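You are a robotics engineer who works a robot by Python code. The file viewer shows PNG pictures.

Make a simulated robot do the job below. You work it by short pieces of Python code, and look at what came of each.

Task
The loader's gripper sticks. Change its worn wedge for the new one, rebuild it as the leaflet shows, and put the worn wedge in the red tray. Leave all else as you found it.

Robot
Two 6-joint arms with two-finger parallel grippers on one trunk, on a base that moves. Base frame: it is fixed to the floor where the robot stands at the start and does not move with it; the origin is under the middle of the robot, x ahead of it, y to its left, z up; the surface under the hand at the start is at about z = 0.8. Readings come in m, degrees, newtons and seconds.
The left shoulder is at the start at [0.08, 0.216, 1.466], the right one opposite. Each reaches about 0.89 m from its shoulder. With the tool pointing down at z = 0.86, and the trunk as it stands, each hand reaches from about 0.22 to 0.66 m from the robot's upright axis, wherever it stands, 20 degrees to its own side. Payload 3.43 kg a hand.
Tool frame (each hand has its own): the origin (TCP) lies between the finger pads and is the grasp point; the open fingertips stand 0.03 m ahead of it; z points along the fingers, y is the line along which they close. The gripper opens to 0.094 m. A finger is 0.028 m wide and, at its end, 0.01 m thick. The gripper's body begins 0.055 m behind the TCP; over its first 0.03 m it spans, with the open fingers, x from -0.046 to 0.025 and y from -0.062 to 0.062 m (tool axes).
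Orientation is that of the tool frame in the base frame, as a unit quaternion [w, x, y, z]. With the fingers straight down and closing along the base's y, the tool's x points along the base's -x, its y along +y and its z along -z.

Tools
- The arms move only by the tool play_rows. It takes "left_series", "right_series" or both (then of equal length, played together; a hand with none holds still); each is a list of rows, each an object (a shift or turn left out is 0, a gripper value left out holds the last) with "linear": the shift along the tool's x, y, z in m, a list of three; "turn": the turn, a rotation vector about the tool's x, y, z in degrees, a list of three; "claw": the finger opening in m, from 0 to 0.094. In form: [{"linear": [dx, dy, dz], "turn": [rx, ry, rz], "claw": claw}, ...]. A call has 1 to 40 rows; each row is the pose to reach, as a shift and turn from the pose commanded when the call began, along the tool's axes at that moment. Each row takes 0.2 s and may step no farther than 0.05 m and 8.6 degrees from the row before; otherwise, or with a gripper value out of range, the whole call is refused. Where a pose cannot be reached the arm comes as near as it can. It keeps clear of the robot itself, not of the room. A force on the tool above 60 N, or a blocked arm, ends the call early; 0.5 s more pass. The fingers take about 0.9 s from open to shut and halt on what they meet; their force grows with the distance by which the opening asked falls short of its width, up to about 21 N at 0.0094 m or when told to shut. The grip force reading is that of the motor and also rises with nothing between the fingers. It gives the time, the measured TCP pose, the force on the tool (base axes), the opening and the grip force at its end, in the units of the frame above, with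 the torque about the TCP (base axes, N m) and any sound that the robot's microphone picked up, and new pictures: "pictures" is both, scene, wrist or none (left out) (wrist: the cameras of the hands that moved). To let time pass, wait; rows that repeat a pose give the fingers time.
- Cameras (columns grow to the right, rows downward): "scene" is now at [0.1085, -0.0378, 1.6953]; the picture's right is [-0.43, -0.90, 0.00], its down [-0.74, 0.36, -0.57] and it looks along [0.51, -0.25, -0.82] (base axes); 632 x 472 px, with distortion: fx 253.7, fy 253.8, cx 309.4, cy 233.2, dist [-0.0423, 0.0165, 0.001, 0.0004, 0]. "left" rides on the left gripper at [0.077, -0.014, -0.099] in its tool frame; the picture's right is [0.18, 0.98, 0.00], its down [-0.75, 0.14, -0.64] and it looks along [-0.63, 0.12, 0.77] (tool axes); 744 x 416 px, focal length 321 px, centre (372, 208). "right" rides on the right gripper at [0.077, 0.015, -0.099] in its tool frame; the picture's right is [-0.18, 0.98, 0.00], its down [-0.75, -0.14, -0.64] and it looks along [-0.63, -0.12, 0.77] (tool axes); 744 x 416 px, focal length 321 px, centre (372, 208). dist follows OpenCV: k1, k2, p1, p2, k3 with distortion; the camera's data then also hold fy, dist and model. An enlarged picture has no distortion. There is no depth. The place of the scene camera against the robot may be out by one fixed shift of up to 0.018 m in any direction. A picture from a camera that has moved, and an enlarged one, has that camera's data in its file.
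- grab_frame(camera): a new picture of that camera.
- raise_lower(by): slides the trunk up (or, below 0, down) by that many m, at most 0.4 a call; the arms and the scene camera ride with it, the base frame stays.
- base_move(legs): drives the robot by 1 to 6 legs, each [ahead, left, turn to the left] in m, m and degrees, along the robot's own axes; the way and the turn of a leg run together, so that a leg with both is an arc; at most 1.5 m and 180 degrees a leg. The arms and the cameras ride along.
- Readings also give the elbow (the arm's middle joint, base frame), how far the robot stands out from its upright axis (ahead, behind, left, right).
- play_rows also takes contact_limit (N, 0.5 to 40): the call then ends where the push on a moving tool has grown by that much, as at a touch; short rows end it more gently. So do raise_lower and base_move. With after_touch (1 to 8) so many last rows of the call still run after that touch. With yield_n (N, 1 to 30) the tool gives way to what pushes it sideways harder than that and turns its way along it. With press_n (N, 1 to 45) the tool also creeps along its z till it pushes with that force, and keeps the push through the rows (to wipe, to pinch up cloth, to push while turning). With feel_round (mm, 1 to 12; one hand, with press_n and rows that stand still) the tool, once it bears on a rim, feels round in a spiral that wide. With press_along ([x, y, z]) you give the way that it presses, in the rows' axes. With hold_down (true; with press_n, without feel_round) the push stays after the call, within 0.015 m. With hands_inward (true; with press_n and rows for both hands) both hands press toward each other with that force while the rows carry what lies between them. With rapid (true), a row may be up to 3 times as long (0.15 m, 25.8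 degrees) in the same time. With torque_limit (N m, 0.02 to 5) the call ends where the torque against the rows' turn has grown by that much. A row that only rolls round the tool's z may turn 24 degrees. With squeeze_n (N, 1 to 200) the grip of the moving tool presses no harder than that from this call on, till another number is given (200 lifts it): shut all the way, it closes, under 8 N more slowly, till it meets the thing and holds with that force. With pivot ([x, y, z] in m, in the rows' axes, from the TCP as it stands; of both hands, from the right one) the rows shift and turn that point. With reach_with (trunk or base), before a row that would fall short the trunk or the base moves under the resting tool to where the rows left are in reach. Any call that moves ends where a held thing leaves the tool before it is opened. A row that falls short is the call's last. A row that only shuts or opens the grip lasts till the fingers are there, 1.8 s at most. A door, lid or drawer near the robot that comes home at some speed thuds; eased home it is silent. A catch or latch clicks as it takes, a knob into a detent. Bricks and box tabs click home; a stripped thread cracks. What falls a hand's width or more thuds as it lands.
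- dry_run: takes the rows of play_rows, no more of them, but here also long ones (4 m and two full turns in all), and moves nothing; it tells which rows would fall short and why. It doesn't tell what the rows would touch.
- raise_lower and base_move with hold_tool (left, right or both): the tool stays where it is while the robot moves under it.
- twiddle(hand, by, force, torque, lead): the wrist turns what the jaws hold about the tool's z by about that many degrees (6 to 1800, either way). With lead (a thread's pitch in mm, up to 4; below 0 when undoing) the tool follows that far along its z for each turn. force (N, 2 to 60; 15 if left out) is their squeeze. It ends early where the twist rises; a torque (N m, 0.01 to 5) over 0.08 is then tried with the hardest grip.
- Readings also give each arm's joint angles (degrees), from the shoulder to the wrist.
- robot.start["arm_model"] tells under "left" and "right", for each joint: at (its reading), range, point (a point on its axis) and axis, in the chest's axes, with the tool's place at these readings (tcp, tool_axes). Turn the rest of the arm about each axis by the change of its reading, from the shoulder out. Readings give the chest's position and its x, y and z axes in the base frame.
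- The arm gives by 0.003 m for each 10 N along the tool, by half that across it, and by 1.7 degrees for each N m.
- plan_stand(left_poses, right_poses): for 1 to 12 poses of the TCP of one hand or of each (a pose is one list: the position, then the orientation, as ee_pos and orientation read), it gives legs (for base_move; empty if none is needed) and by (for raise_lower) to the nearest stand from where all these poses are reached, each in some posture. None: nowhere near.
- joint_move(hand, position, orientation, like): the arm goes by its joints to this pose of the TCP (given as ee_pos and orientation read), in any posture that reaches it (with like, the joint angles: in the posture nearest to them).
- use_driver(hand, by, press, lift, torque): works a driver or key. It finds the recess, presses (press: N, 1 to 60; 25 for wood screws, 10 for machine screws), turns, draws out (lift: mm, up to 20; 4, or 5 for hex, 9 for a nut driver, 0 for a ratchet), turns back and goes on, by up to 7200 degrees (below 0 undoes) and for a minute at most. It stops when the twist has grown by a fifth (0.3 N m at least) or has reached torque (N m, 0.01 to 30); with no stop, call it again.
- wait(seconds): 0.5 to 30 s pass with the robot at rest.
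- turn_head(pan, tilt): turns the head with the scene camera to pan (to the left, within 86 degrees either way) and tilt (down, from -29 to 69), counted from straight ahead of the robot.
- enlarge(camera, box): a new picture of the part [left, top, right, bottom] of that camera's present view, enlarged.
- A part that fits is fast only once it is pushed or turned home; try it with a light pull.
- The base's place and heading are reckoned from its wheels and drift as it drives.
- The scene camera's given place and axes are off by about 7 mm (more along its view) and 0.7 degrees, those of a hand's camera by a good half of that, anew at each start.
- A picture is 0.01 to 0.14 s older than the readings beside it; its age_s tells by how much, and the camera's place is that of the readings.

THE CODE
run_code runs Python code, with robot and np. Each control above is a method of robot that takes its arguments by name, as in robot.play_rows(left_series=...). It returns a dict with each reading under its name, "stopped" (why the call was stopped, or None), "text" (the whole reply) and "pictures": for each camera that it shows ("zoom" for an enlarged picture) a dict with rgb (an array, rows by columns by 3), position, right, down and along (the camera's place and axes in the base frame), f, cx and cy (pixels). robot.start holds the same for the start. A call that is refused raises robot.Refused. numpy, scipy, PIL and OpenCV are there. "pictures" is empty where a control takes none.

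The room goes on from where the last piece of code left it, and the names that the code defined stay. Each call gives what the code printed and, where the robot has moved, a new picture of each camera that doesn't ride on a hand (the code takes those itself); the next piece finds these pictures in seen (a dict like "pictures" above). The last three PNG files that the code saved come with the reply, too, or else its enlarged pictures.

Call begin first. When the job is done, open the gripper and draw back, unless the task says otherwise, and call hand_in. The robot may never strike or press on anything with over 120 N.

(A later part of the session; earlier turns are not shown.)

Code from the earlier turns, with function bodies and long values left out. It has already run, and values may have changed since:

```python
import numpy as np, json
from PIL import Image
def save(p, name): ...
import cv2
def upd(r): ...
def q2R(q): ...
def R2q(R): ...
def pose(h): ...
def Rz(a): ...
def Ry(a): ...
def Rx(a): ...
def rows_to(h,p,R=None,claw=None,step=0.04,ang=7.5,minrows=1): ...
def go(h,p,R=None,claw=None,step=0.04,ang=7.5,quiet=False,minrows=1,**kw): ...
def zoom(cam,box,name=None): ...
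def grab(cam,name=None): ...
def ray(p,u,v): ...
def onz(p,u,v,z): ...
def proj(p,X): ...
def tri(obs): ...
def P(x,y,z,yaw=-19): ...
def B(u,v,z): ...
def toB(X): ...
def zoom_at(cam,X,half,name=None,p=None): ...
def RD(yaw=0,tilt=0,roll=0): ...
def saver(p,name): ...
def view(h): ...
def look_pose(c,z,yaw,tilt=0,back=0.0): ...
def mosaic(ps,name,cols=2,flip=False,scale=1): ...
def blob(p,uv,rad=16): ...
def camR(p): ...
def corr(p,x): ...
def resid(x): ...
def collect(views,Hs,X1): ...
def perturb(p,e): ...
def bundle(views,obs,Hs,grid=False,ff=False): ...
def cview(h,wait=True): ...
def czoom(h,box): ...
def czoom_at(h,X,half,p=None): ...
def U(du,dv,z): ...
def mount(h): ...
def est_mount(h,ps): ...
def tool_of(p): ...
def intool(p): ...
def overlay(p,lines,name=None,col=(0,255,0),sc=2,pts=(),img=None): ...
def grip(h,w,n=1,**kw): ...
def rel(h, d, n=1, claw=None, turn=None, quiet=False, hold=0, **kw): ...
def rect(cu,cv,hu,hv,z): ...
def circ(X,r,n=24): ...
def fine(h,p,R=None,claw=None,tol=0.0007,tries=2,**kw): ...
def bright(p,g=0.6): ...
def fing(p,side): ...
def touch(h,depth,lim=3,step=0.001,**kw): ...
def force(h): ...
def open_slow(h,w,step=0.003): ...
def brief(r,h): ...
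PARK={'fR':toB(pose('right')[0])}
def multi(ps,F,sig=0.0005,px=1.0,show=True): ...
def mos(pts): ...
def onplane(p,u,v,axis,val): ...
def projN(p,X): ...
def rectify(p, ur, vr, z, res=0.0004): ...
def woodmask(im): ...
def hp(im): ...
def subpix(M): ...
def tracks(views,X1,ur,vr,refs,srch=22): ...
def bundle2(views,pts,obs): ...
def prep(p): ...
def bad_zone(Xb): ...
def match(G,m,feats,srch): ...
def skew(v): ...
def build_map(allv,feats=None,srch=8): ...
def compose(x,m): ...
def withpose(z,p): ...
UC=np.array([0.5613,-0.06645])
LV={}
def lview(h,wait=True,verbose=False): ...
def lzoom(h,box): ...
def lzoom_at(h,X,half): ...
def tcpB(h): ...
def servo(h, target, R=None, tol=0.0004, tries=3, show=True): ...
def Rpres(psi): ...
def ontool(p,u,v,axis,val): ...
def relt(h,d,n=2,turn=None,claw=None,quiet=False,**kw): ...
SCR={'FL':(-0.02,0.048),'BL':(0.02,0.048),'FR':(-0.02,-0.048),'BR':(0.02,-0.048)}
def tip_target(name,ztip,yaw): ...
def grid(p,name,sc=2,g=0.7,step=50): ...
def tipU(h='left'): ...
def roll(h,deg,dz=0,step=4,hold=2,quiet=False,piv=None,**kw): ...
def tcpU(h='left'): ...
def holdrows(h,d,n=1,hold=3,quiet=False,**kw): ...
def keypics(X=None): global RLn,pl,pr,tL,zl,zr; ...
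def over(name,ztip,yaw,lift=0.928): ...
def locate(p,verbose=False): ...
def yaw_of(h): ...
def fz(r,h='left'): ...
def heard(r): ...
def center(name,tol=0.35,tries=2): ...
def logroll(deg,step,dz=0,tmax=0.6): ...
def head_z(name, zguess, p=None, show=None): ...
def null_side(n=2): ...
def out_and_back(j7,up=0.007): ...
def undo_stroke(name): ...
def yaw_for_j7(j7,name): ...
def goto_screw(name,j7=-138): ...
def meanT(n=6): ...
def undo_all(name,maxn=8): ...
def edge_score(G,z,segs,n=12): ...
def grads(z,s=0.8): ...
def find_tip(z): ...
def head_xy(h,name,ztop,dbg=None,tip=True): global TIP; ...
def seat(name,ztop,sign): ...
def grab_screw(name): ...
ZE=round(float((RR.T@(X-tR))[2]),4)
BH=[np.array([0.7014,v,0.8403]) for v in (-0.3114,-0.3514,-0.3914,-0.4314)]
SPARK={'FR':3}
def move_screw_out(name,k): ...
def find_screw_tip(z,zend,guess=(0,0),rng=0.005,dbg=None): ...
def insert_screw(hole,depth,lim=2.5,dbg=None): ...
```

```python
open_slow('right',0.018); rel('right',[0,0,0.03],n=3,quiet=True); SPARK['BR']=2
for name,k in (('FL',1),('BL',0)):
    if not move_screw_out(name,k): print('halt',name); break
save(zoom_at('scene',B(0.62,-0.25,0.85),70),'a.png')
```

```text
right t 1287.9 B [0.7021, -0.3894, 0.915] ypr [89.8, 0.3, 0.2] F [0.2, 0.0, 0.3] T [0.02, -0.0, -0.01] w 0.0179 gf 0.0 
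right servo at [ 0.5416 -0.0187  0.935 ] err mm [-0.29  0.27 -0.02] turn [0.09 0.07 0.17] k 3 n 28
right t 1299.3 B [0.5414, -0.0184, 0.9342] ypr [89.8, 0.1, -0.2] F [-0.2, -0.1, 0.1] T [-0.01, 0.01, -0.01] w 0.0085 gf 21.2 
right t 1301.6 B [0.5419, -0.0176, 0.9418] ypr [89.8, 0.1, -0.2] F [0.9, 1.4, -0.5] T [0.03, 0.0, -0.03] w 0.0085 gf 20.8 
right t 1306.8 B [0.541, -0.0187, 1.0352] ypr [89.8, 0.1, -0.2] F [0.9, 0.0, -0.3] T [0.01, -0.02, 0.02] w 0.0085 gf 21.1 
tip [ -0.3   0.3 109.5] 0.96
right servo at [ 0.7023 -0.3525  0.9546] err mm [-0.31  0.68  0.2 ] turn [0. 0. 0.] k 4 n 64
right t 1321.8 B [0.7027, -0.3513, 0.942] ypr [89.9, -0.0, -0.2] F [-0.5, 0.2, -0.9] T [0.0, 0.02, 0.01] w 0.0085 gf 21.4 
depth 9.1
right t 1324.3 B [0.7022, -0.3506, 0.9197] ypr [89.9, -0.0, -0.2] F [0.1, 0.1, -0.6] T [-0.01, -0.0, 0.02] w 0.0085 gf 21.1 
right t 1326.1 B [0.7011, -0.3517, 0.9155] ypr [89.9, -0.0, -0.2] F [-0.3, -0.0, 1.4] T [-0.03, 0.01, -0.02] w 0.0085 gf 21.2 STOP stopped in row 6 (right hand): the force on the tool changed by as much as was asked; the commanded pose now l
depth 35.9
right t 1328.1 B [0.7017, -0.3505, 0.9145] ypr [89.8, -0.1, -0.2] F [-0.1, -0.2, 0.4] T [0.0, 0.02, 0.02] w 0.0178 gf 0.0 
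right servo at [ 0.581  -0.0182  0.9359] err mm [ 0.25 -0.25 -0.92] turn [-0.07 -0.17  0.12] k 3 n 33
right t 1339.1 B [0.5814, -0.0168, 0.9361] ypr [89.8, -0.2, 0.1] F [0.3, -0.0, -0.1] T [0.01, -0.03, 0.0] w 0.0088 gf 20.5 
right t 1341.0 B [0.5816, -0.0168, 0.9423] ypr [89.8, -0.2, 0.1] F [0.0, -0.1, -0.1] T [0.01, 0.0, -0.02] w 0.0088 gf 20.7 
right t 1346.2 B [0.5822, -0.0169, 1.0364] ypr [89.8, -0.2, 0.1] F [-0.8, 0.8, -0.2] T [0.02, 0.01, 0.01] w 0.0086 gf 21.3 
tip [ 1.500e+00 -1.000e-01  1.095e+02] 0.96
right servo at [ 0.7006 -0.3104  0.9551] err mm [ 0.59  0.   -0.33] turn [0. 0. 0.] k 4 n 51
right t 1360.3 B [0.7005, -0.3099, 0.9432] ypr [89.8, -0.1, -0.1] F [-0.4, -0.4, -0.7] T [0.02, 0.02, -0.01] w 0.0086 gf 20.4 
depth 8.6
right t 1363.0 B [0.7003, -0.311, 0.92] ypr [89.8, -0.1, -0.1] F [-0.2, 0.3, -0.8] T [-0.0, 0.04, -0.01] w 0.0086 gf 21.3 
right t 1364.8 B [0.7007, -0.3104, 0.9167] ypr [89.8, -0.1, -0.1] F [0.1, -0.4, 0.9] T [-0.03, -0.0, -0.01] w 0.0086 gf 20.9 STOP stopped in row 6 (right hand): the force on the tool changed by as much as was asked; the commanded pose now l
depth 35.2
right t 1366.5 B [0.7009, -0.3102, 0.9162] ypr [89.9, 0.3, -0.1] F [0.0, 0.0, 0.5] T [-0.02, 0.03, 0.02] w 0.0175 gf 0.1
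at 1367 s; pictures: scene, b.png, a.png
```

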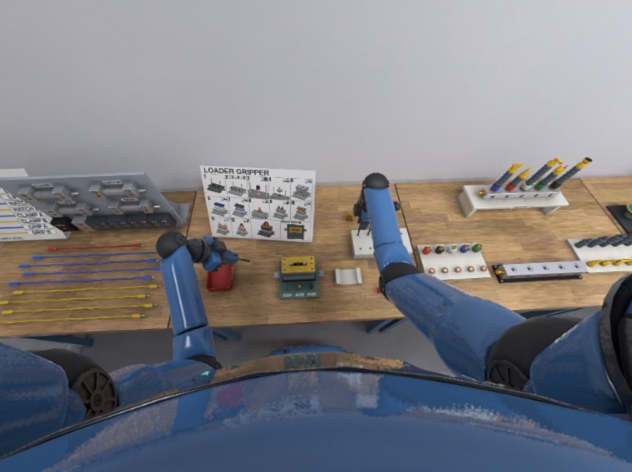

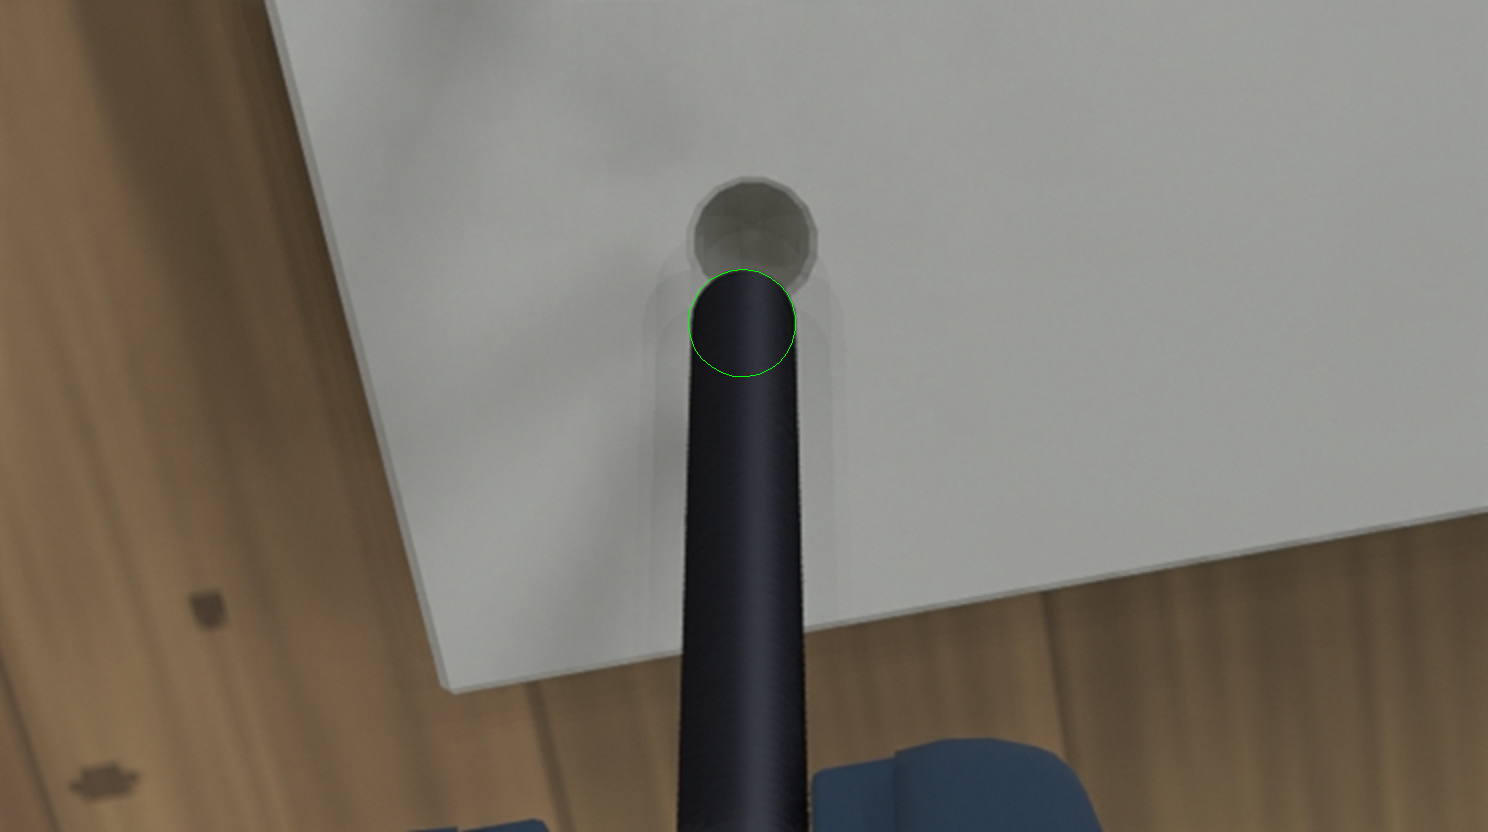

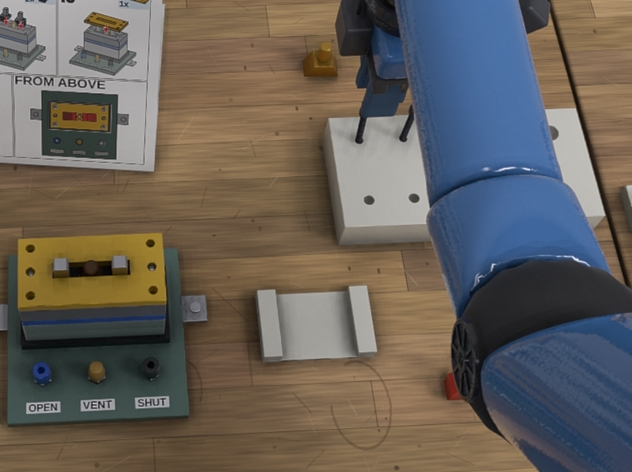

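```python
go('right',B(0.64,-0.22,1.02),RD(90),claw=0.075,quiet=True)
go('left',B(0.56,0.15,1.03),RD(-65,30),quiet=True)
r=upd(robot.raise_lower(by=-0.05)); brief(r,'right'); brief(r,'left'); print(r['chest position'])
go('right',U(0,0,0.97),RD(90),quiet=True)
servo('right',toB(U(0,0,0.945)),RD(90),tries=1)
cov_ref=lzoom('right',[172,0,572,260])
servo('right',toB(U(0,0,0.9255)),RD(90),tol=0.0005,tries=4)
z=lzoom('right',[172,0,572,260]); overlay(z,[rect(0,0,0.029,0.0575,0.9037)],'a.png')
lview('left',False); saver(lzoom_at('left',U(0,0,0.90),70),'b.png')
```

```text
right t 1370.8 B [0.6415, -0.2198, 0.9713] ypr [89.9, -0.0, 0.3] F [-0.3, 1.6, -0.4] T [-0.01, 0.01, 0.04] w 0.0746 gf 0.1 
left t 1370.8 B [0.5619, 0.1479, 0.9788] ypr [-65.1, -29.9, 0.0] F [0.0, 0.5, -0.2] T [0.03, 0.02, 0.02] w 0.0046 gf 21.3 
[0.0765, -0.1155, 1.4552]
right servo at [ 0.5613 -0.0666  0.9448] err mm [0.01 0.16 0.22] turn [-0.01  0.18 -0.25] k 1 n 30
right servo at [ 0.5615 -0.0663  0.9257] err mm [-0.19 -0.18 -0.22] turn [0.01 0.14 0.09] k 1 n 20
at 1376 s; pictures: scene, a.png, b.png
```

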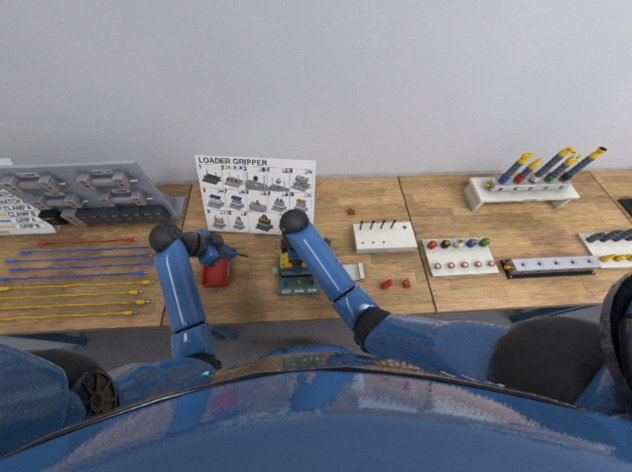

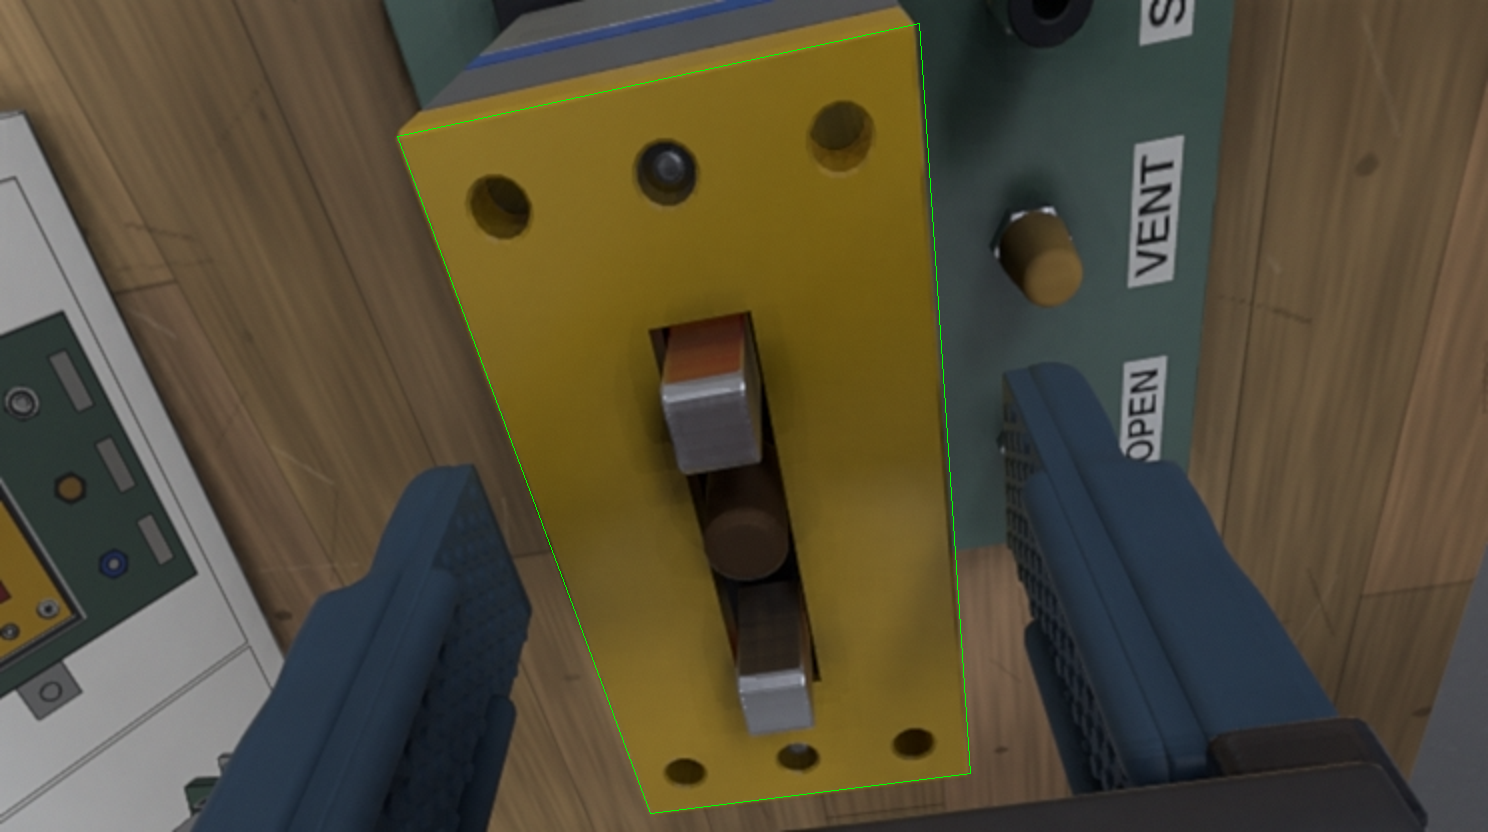

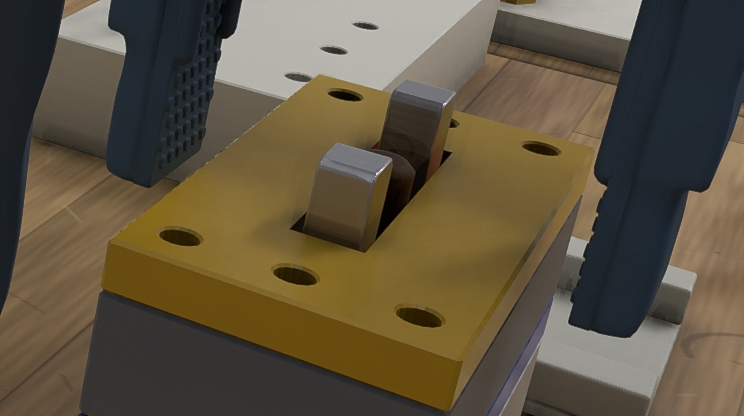

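```python
grip('right',0.0,2); force('right')
lview('right',False); cov_grip=lzoom('right',[172,0,572,260]); cov_pose=tool_of(LV['right']); print(tcpB('right'))
lview('left',False); a=lzoom_at('left',U(0,0,0.90),70)
r=rel('right',[0,0,0.006],n=6,contact_limit=8); force('right')
lview('left',False); b=lzoom_at('left',U(0,0,0.90),70)
mosaic([a,b],'a.png',flip=True)
```

```text
right t 1377.5 B [0.561, -0.0644, 0.926] ypr [89.8, 0.1, -0.2] F [0.0, -0.2, 0.3] T [-0.12, 0.02, 0.0] w 0.0576 gf 20.7 
right t 1378.0 B [0.561, -0.0644, 0.926] ypr [89.8, 0.1, -0.2] F [0.1, -0.2, 0.9] T [-0.04, -0.01, 0.0] w 0.0576 gf 21.0 
[ 0.56130183 -0.06623622  0.92621184]
right t 1379.6 B [0.5623, -0.0659, 0.9324] ypr [89.8, 0.1, -0.1] F [-0.0, 1.8, -1.3] T [0.1, -0.03, -0.07] w 0.0576 gf 20.9 
right t 1380.1 B [0.5623, -0.066, 0.9324] ypr [89.8, -0.0, -0.2] F [0.1, 2.1, -1.9] T [0.08, 0.01, -0.02] w 0.0576 gf 21.2
at 1380 s; pictures: scene, a.png
```

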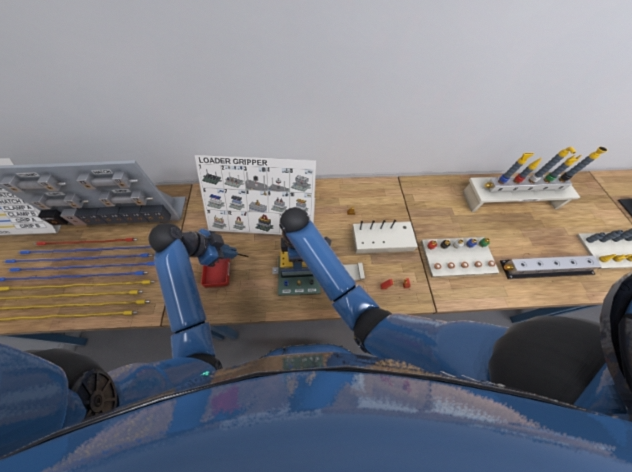

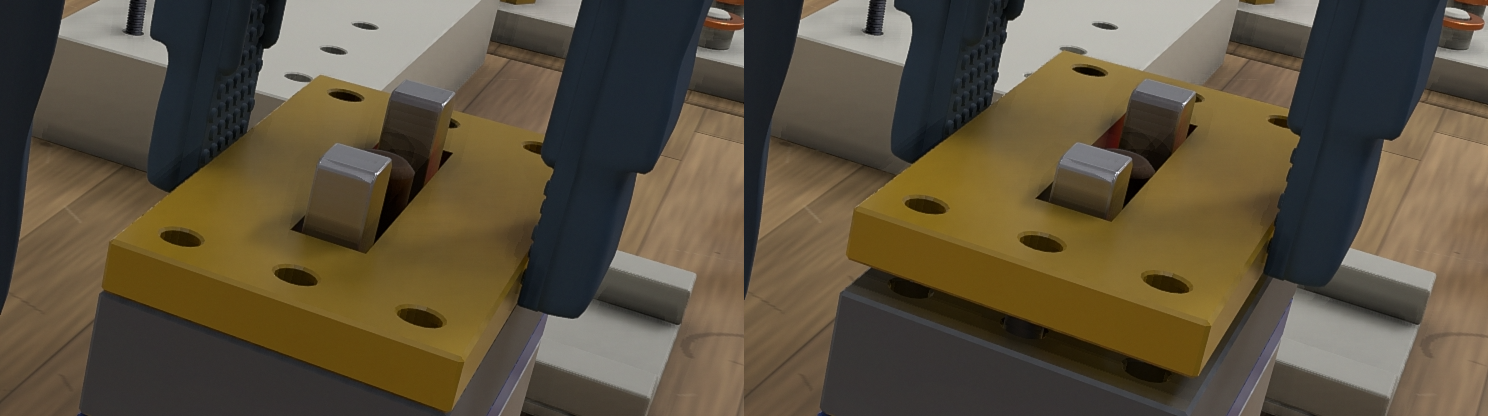

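```python
r=rel('right',[0,0.0006,0.004],n=4,contact_limit=6)
r=rel('right',[0,0,0.022],n=11,contact_limit=6)
force('right')
lview('right',False); cov_up=lzoom('right',[172,0,572,260])
lview('left',False); b=lzoom_at('left',U(0,0,0.905),70); saver(b,'b.png')
if not r['stopped']:
    go('right',B(0.655,-0.205,0.965),RD(90),step=0.02)
    go('right',B(0.655,-0.205,0.87),RD(90),step=0.02)
    lview('right'); z=lzoom('right',[172,0,572,260]); mosaic([cov_grip,cov_up,z,LV['right']],'a.png')
```

```text
right t 1381.3 B [0.5615, -0.0648, 0.9359] ypr [89.6, 0.1, -0.1] F [0.1, -0.5, -1.2] T [-0.01, 0.05, -0.05] w 0.0576 gf 21.2 
right t 1384.0 B [0.5612, -0.0654, 0.9585] ypr [89.6, 0.1, -0.1] F [0.2, -0.2, -2.0] T [0.03, -0.03, 0.03] w 0.0576 gf 20.6 
right t 1384.5 B [0.5613, -0.0654, 0.9584] ypr [89.6, 0.1, -0.1] F [0.0, 0.0, -1.5] T [-0.01, 0.03, 0.0] w 0.0576 gf 20.4 
right t 1386.9 B [0.6558, -0.2036, 0.9633] ypr [90.2, -0.1, -0.1] F [0.2, -0.3, -2.0] T [-0.0, -0.02, -0.01] w 0.0576 gf 21.2 
right t 1388.3 B [0.657, -0.2066, 0.8702] ypr [90.2, -0.1, -0.1] F [0.3, 0.6, -1.7] T [0.01, -0.02, -0.02] w 0.0576 gf 21.2
at 1389 s; pictures: scene, b.png, a.png
```

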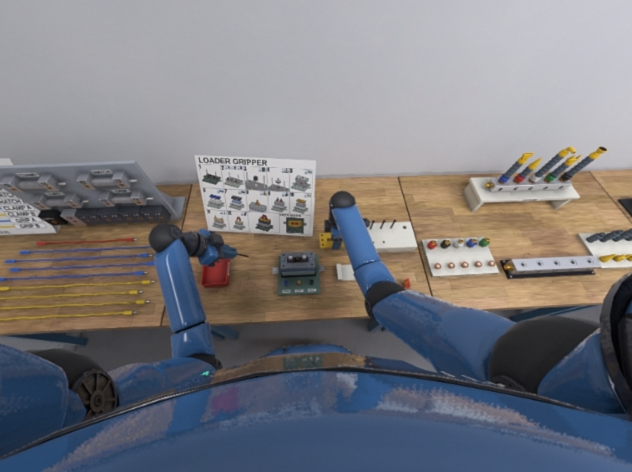

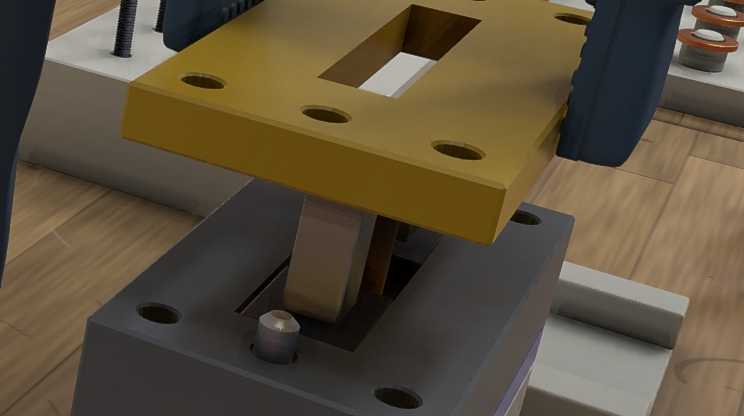

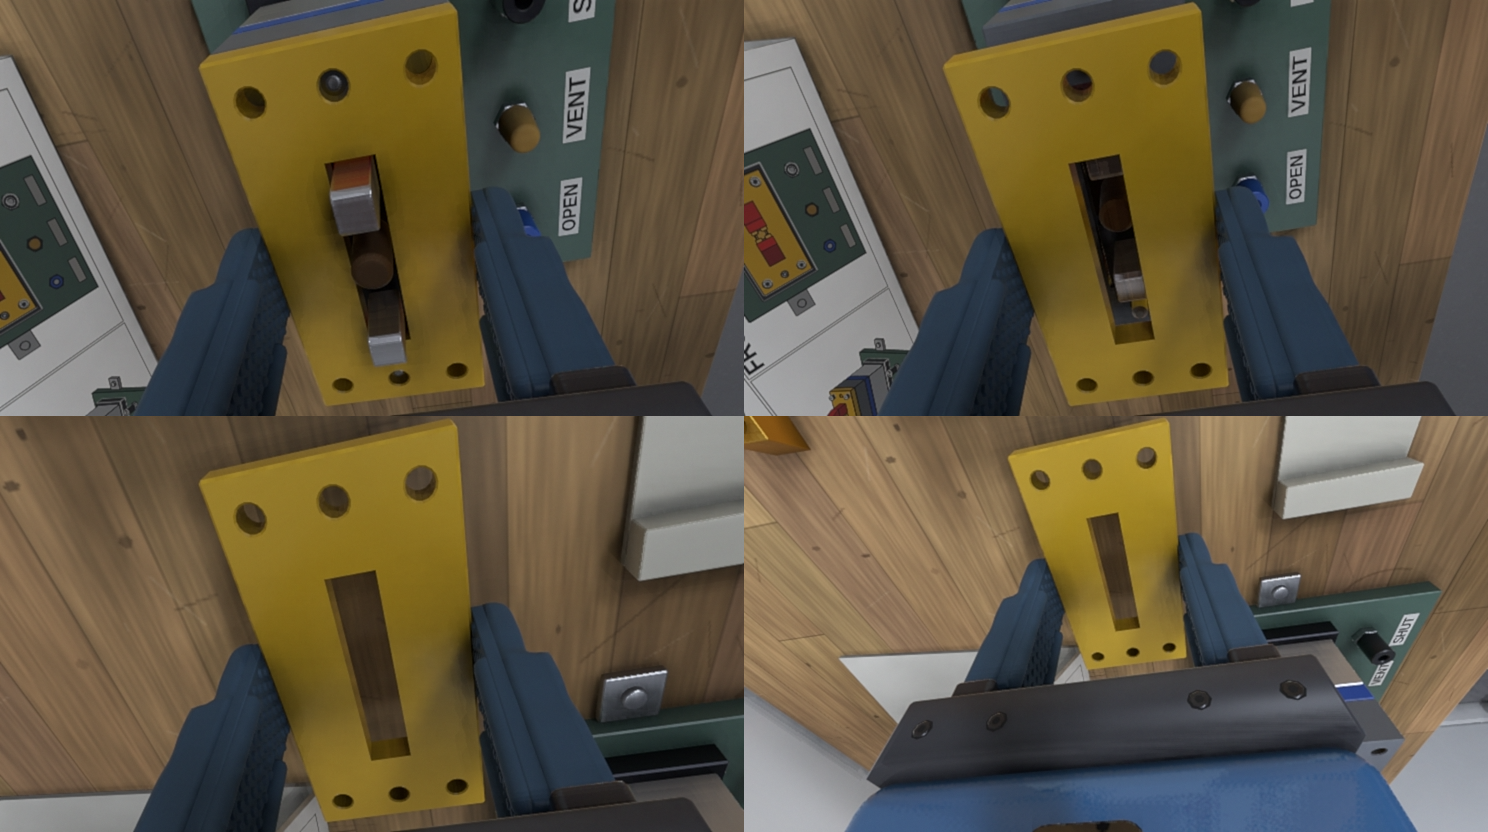

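```python
rel('right',[0,0,-0.031],n=8,contact_limit=4)
touch('right',0.014,3); force('right')
lview('right',False); PARK['cover']=tcpB('right'); print(PARK['cover'])
open_slow('right',0.075)
rel('right',[0,0,0.13],n=8)
ins=[]
for (du,dv,z,yaw,tilt) in [(0,0.02,0.965,90,0),(0.01,0,0.965,0,0),(0.04,0,0.97,0,-12),(-0.02,0,0.955,0,25)]:
    r=go('right',U(du,dv,z),RD(yaw,tilt),claw=0.094,quiet=True)
    lview('right'); ins.append(lzoom_at('right',U(0,0,0.895),130))
def mosaicb(ps,name,g=0.6,**kw): mosaic([bright(p,g) for p in ps],name,**kw)
mosaicb(ins,'a.png')
```

```text
right t 1390.7 B [0.6559, -0.2065, 0.8398] ypr [90.2, -0.1, 0.1] F [-0.6, -0.6, -1.5] T [-0.01, -0.01, -0.01] w 0.0576 gf 21.4 
right t 1393.5 B [0.6553, -0.2063, 0.832] ypr [90.2, 0.0, 0.2] F [-0.6, -0.0, -1.5] T [0.01, -0.03, -0.02] w 0.0576 gf 20.6 STOP stopped in row 11 (right hand): the force on the tool changed by as much as was asked; the commanded pose now 
right t 1394.0 B [0.654, -0.2058, 0.8312] ypr [90.2, -0.1, 0.1] F [-0.1, -0.0, -1.4] T [-0.01, 0.03, -0.01] w 0.0576 gf 21.1 
[ 0.65432295 -0.20670608  0.83240545]
right t 1395.7 B [0.6544, -0.2057, 0.8307] ypr [90.2, 0.0, 0.2] F [0.1, 0.2, -0.2] T [0.04, 0.01, 0.0] w 0.0732 gf 0.1 
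right t 1398.4 B [0.6542, -0.2067, 0.9604] ypr [90.2, -0.1, 0.1] F [-0.5, -0.2, -0.1] T [0.0, -0.03, 0.01] w 0.0745 gf 0.0
at 1408 s; pictures: scene, a.png
```

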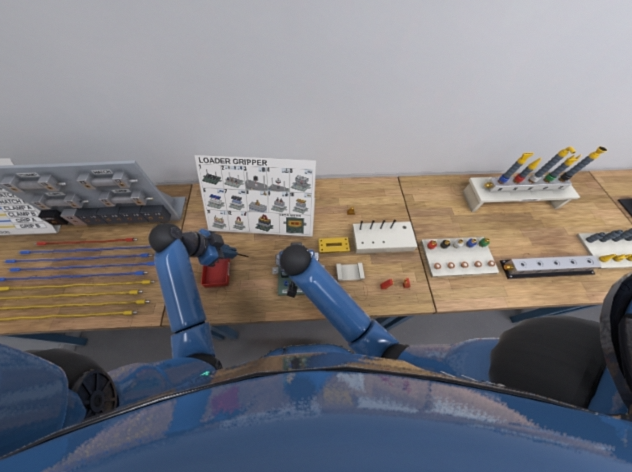

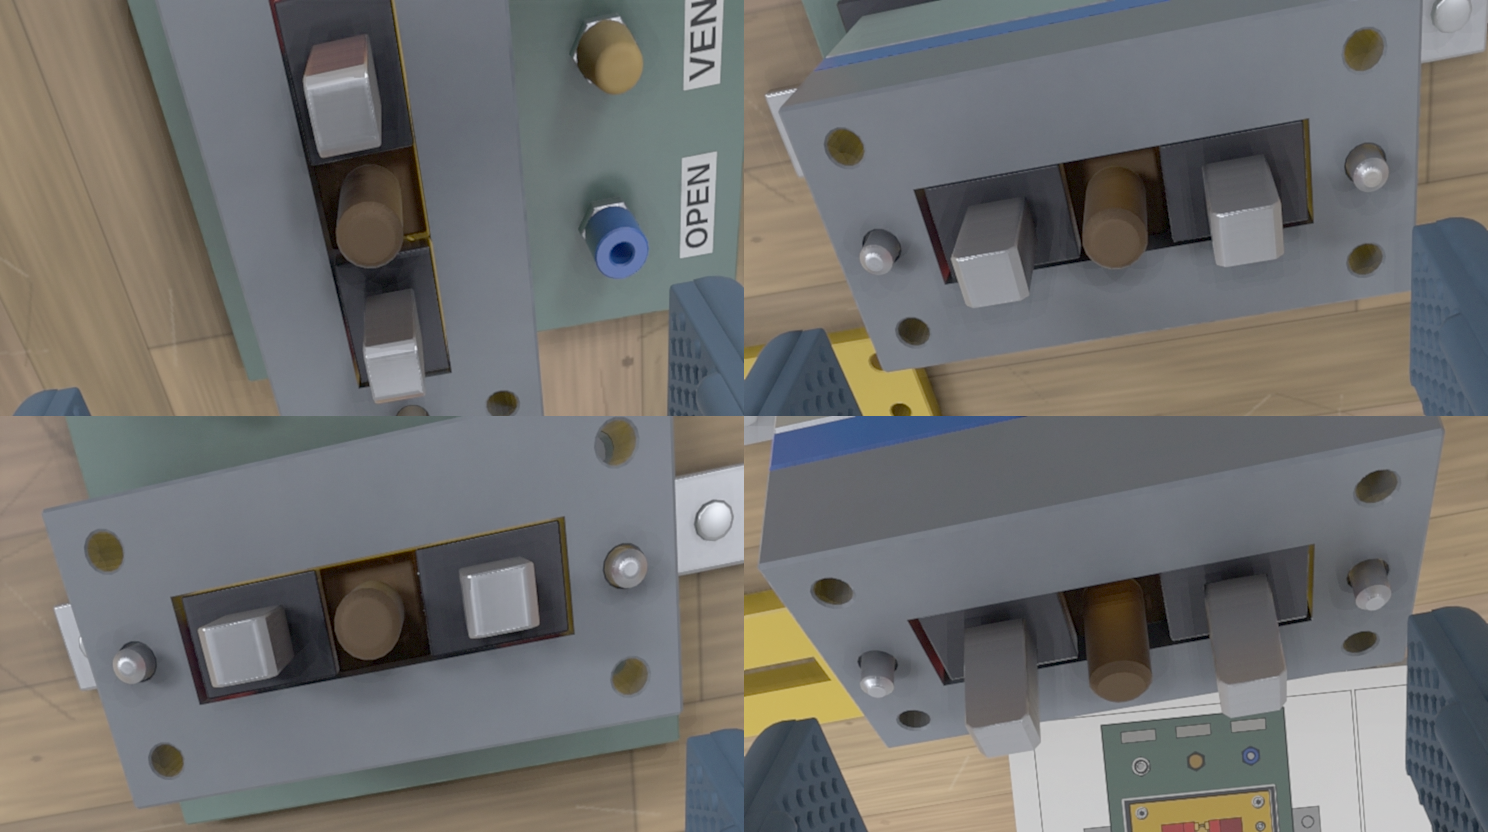

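```python
F2={'pFR':[(171,596),(914,189),(908,619)],'pFL':[(567,516),(1310,118),(1315,544),(451,372)],'pBL':[(574,634),(1313,222),(1310,619),(359,388)],'pBR':[(199,704),(946,283),(944,684)],
'postR':[(238,651),(992,278),(1005,738),(346,121)],'postL':[(500,599),(1248,236),(1253,698),(396,375)],'stem':[(1116,239),(366,629),(1120,682),(369,236)],
'dowR':[(875,259),(127,666),(877,686)],'dowL':[(1370,176),(628,568),(1374,600)],
'hFR':[(844,146),(103,551),(832,590)],'hFL':[(1362,49),(615,441),(1376,485),(501,403)],'hBR':[(912,332),(166,760),(913,719)],'hBL':[(1364,259),(629,676),(1359,642)],
'slR_in_back':[(335,672),(1080,257),(1075,656),(311,166)],'slL_in_back':[(428,654),(1173,242),(1171,640),(335,255)]}
X2,E2=multi(ins,{k:mos(v) for k,v in F2.items()},sig=0.0002)
def onU(p,u,v,z): return np.round((toB(onz(p,u+.5,v+.5,z))-[*UC,0])*1000,1)
for n_,pts,z in [('slR',[(184,596),(316,570),(335,672),(205,697)],0.894),('slL',[(418,549),(559,520),(568,632),(428,654)],0.894),('postR',[(199,627),(267,613),(277,675),(209,688)],0.9155),('postL',[(460,570),(534,559),(539,627),(467,639)],0.9155)]:
    print(n_,[onU(ins[2],x,y-416,z)[:2].tolist() for x,y in pts])
```

```text
E [[-0.06, -0.22, 0.05], [0.08, 0.12, 0.0], [-0.02, 0.2, -0.18], [-0.0, -0.1, 0.11]] rms 1.13
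pFR [-10.2 -37.7 894.2]
pFL [-10.1  38.  894.3]
pBL [ 10.2  37.8 894.1]
pBR [ 10.2 -37.8 894. ]
postR [-5.000e-01 -2.210e+01  9.178e+02]
postL [-4.000e-01  2.330e+01  9.179e+02]
stem [ 4.000e-01 -1.000e-01  9.088e+02]
dowR [ 1.000e-01 -4.810e+01  8.999e+02]
dowL [1.000e-01 4.770e+01 9.006e+02]
hFR [-20.1 -48.3 893.5]
hFL [-20.1  47.8 893.7]
hBR [ 20.  -48.2 893.9]
hBL [ 19.9  47.7 894.1]
slR_in_back [  9.3  -9.3 893.7]
slL_in_back [  9.2   9.6 893.8]
slR [[-9.6, -35.4], [-9.5, -9.2], [9.2, -9.5], [9.2, -36.6]]
slL [[-9.5, 10.4], [-9.5, 36.7], [9.9, 36.6], [9.1, 9.3]]
postR [[-4.9, -28.7], [-5.0, -16.4], [5.2, -17.1], [5.2, -29.7]]
postL [[-5.7, 17.3], [-5.2, 29.7], [5.5, 29.4], [5.2, 16.9]]
at 1408 s; pictures: none, as the robot has not moved
```

```python
go('right',U(0,-0.023,0.965),RD(90),claw=0.022,quiet=True)
servo('right',toB(U(0,-0.0228,0.945)),RD(90),tries=1)
servo('right',toB(U(-0.0002,-0.0228,0.928)),RD(90),tol=0.0005,tries=3)
grip('right',0.0,2); force('right')
lview('right',False); sR0=lzoom('right',[262,40,482,200]); sR_pose=tool_of(LV['right']); print(tcpB('right'))
r=rel('right',[0,0,0.012],n=12,contact_limit=5)
if not r['stopped']: r=rel('right',[0,0,0.028],n=10,contact_limit=5)
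force('right')
lview('right',False); sR1=lzoom('right',[262,40,482,200])
lview('left',False); b=lzoom_at('left',U(0,-0.02,0.92),70); saver(b,'b.png')
mosaicb([sR0,sR1],'a.png')
```

```text
right servo at [ 0.5628 -0.0891  0.9448] err mm [-1.49 -0.2   0.16] turn [ 0.21 -0.15  0.02] k 1 n 28
right servo at [ 0.5613 -0.0894  0.928 ] err mm [-0.16  0.11 -0.03] turn [ 0.12 -0.24  0.01] k 3 n 29
right t 1417.6 B [0.5612, -0.0882, 0.9278] ypr [89.9, 0.1, 0.2] F [-0.0, -0.1, -0.1] T [0.01, -0.01, 0.0] w 0.0092 gf 20.9 
right t 1418.1 B [0.5612, -0.0882, 0.9278] ypr [89.9, 0.1, 0.2] F [-0.4, 0.1, -0.0] T [0.02, -0.0, -0.01] w 0.0092 gf 20.9 
[ 0.56103699 -0.08925629  0.92772367]
right t 1420.9 B [0.5605, -0.0862, 0.9398] ypr [89.9, 0.1, 0.2] F [-0.3, 0.2, -1.4] T [0.02, -0.02, 0.03] w 0.0092 gf 21.1 
right t 1423.3 B [0.5619, -0.0875, 0.9667] ypr [89.9, 0.1, 0.2] F [-0.6, -0.5, -0.9] T [0.0, 0.0, 0.01] w 0.0092 gf 21.1 
right t 1423.8 B [0.5619, -0.0875, 0.9667] ypr [89.9, 0.1, 0.2] F [0.4, -0.2, -0.8] T [0.04, 0.03, 0.03] w 0.0092 gf 21.2
at 1424 s; pictures: scene, b.png, a.png
```

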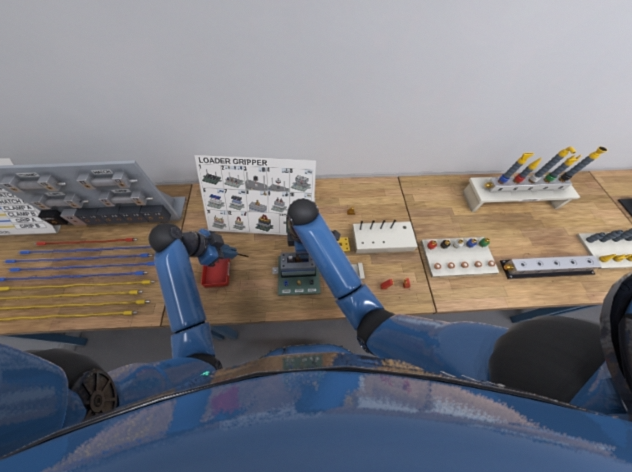

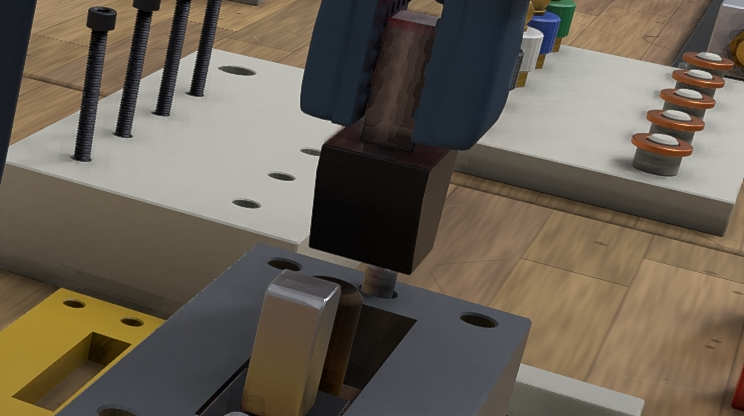

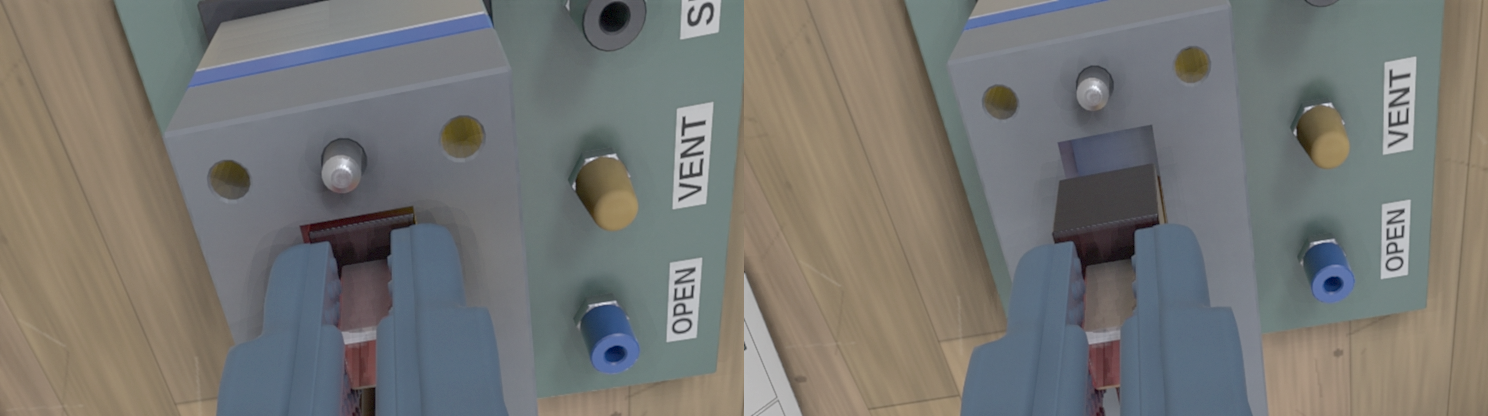

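```python
go('right',U(0,-0.0,0.985),RD(90),quiet=True)
go('right',U(0,0.02,0.985),RD(5))
lview('right'); lview('left',False); tR,RR=tool_of(LV['right'])
b=lzoom_at('left',tR+RR@np.array([0,0,0.04]),62); slider_side=(b,tR,RR)
Image.fromarray(bright(b,0.6)).resize((1488,832),Image.BICUBIC).save('a.png')
```

```text
right t 1427.5 B [0.5598, -0.0462, 0.9837] ypr [5.0, -0.1, 0.0] F [-0.7, -1.2, -1.2] T [-0.02, -0.01, -0.01] w 0.0092 gf 20.5
at 1428 s; pictures: scene, a.png
```

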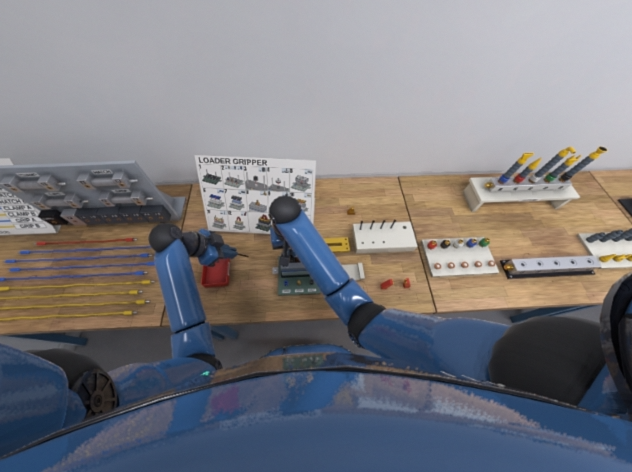

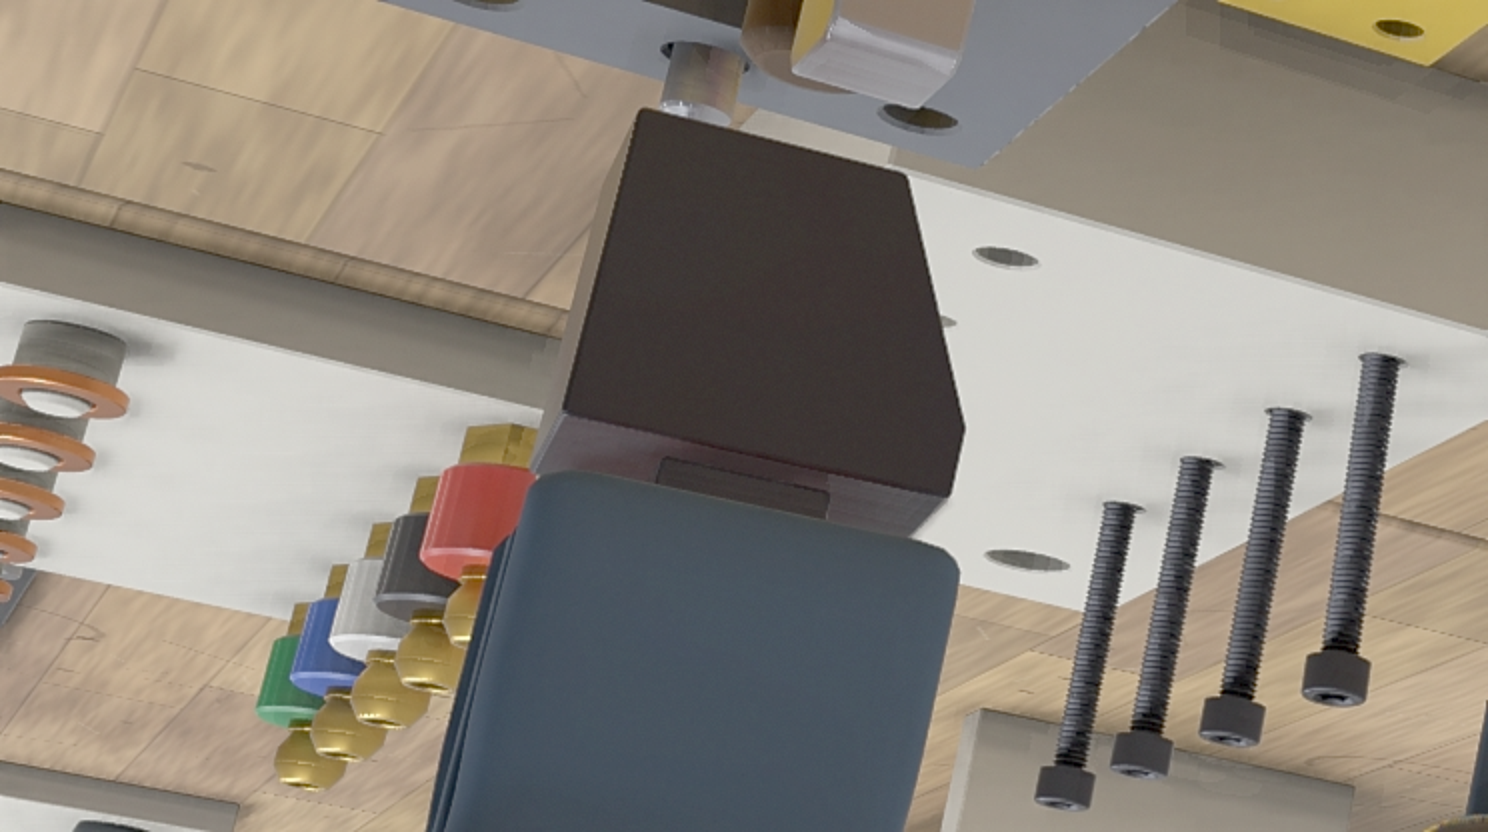

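```python
def in_held(p,tR,RR,u,v,yval):
    q=dict(p); q['position']=RR.T@(p['position']-tR); q['right'],q['down'],q['along']=(RR.T@camR(p)).T
    o,d=ray(q,u,v); return np.round((o+d*(yval-o[1])/d[1])*1000,1)
for pt in [(640,108),(907,174),(966,432),(950,497),(566,411)]: print(in_held(*slider_side,pt[0]/2,pt[1]/2,0.0095))
def set_down(name,u,v,zc,wopen,lim=2.5):
    go('right',B(u,v,0.975),RD(90),step=0.03,quiet=True)
    fine('right',B(u,v,zc+0.009),RD(90),step=0.025)
    r=touch('right',0.016,lim)
    F_=force('right')
    if F_[2]<-0.3: rel('right',[0,0,-0.0006],hold=2)
    lview('right',False); PARK[name]=tcpB('right'); print(name,PARK[name])
    open_slow('right',wopen)
    rel('right',[0,0,0.04],n=5,quiet=True); lview('right'); return lzoom('right',[222,0,522,220])
go('right',U(0,-0.05,0.985),RD(90),quiet=True)
a=set_down('sR',0.555,-0.445,0.859,0.022)
go('right',B(0.555,-0.40,0.975),RD(90),quiet=True)
go('right',U(0,0.023,0.97),RD(90),quiet=True)
servo('right',toB(U(0,0.023,0.945)),RD(90),tries=1)
sLtop=lzoom('right',[222,0,522,220])
servo('right',toB(U(-0.0002,0.0232,0.928)),RD(90),tol=0.0005,tries=3)
grip('right',0.0,2); force('right')
lview('right',False); sL0=lzoom('right',[262,40,482,200]); sL_pose=tool_of(LV['right']); print(tcpB('right'))
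r=rel('right',[0,0,0.012],n=12,contact_limit=5)
if not r['stopped']: r=rel('right',[0,0,0.028],n=10,contact_limit=5)
force('right')
lview('right',False); sL1=lzoom('right',[262,40,482,200])
mosaicb([a,sLtop,sL0,sL1],'b.png')
```

```text
[13.   9.5 57.6]
[-5.8  9.5 57.7]
[-13.9   9.5  39.6]
[-13.7   9.5  34.6]
[12.8  9.5 34.7]
right t 1436.9 B [0.5556, -0.4454, 0.8676] ypr [89.9, 0.4, -0.1] F [0.7, -0.1, -1.2] T [0.03, -0.01, -0.01] w 0.0092 gf 20.5 
right t 1440.0 B [0.5561, -0.4443, 0.8579] ypr [89.9, 0.4, -0.1] F [-0.1, -0.5, -1.0] T [-0.0, -0.02, -0.03] w 0.0092 gf 21.4 STOP stopped in row 13 (right hand): the force on the tool changed by as much as was asked; the commanded pose now 
right t 1440.6 B [0.5546, -0.444, 0.8577] ypr [89.9, 0.4, -0.1] F [0.1, 0.1, -1.0] T [0.01, -0.01, 0.0] w 0.0092 gf 20.6 
right t 1441.2 B [0.5546, -0.444, 0.8577] ypr [89.9, 0.4, -0.1] F [-0.2, -0.4, 0.6] T [-0.01, 0.04, 0.0] w 0.0092 gf 20.8 
sR [ 0.55510571 -0.44457323  0.85751263]
right t 1442.8 B [0.5551, -0.444, 0.8574] ypr [89.9, 0.1, 0.1] F [-0.0, 0.0, 0.2] T [-0.01, 0.01, 0.0] w 0.0223 gf 0.1 
right servo at [ 0.5599 -0.0439  0.9455] err mm [ 1.43  0.44 -0.47] turn [-0.13 -0.05 -0.09] k 1 n 30
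right servo at [ 0.561  -0.043   0.9279] err mm [ 0.06 -0.29  0.07] turn [-0.05 -0.07 -0.05] k 1 n 30
right t 1454.6 B [0.5608, -0.0415, 0.9281] ypr [89.9, 0.1, -0.1] F [-0.2, -0.1, 0.4] T [0.02, 0.02, -0.01] w 0.0093 gf 20.5 
right t 1455.1 B [0.5608, -0.0415, 0.9281] ypr [89.9, 0.1, -0.1] F [-0.3, -0.2, 0.8] T [-0.0, 0.03, -0.01] w 0.0093 gf 20.6 
[ 0.56062008 -0.042704    0.92784921]
right t 1457.8 B [0.5613, -0.042, 0.9389] ypr [89.8, -0.1, -0.3] F [1.4, 0.3, -1.2] T [-0.01, -0.09, -0.03] w 0.0093 gf 21.0 
right t 1460.1 B [0.5613, -0.0422, 0.9666] ypr [89.9, -0.1, -0.3] F [1.0, -0.3, -1.6] T [-0.0, -0.02, 0.03] w 0.0093 gf 20.4 
right t 1460.6 B [0.5613, -0.0423, 0.9663] ypr [89.9, -0.0, -0.2] F [0.2, 0.2, -1.4] T [-0.04, -0.0, 0.01] w 0.0093 gf 20.7
at 1461 s; pictures: scene, b.png
```

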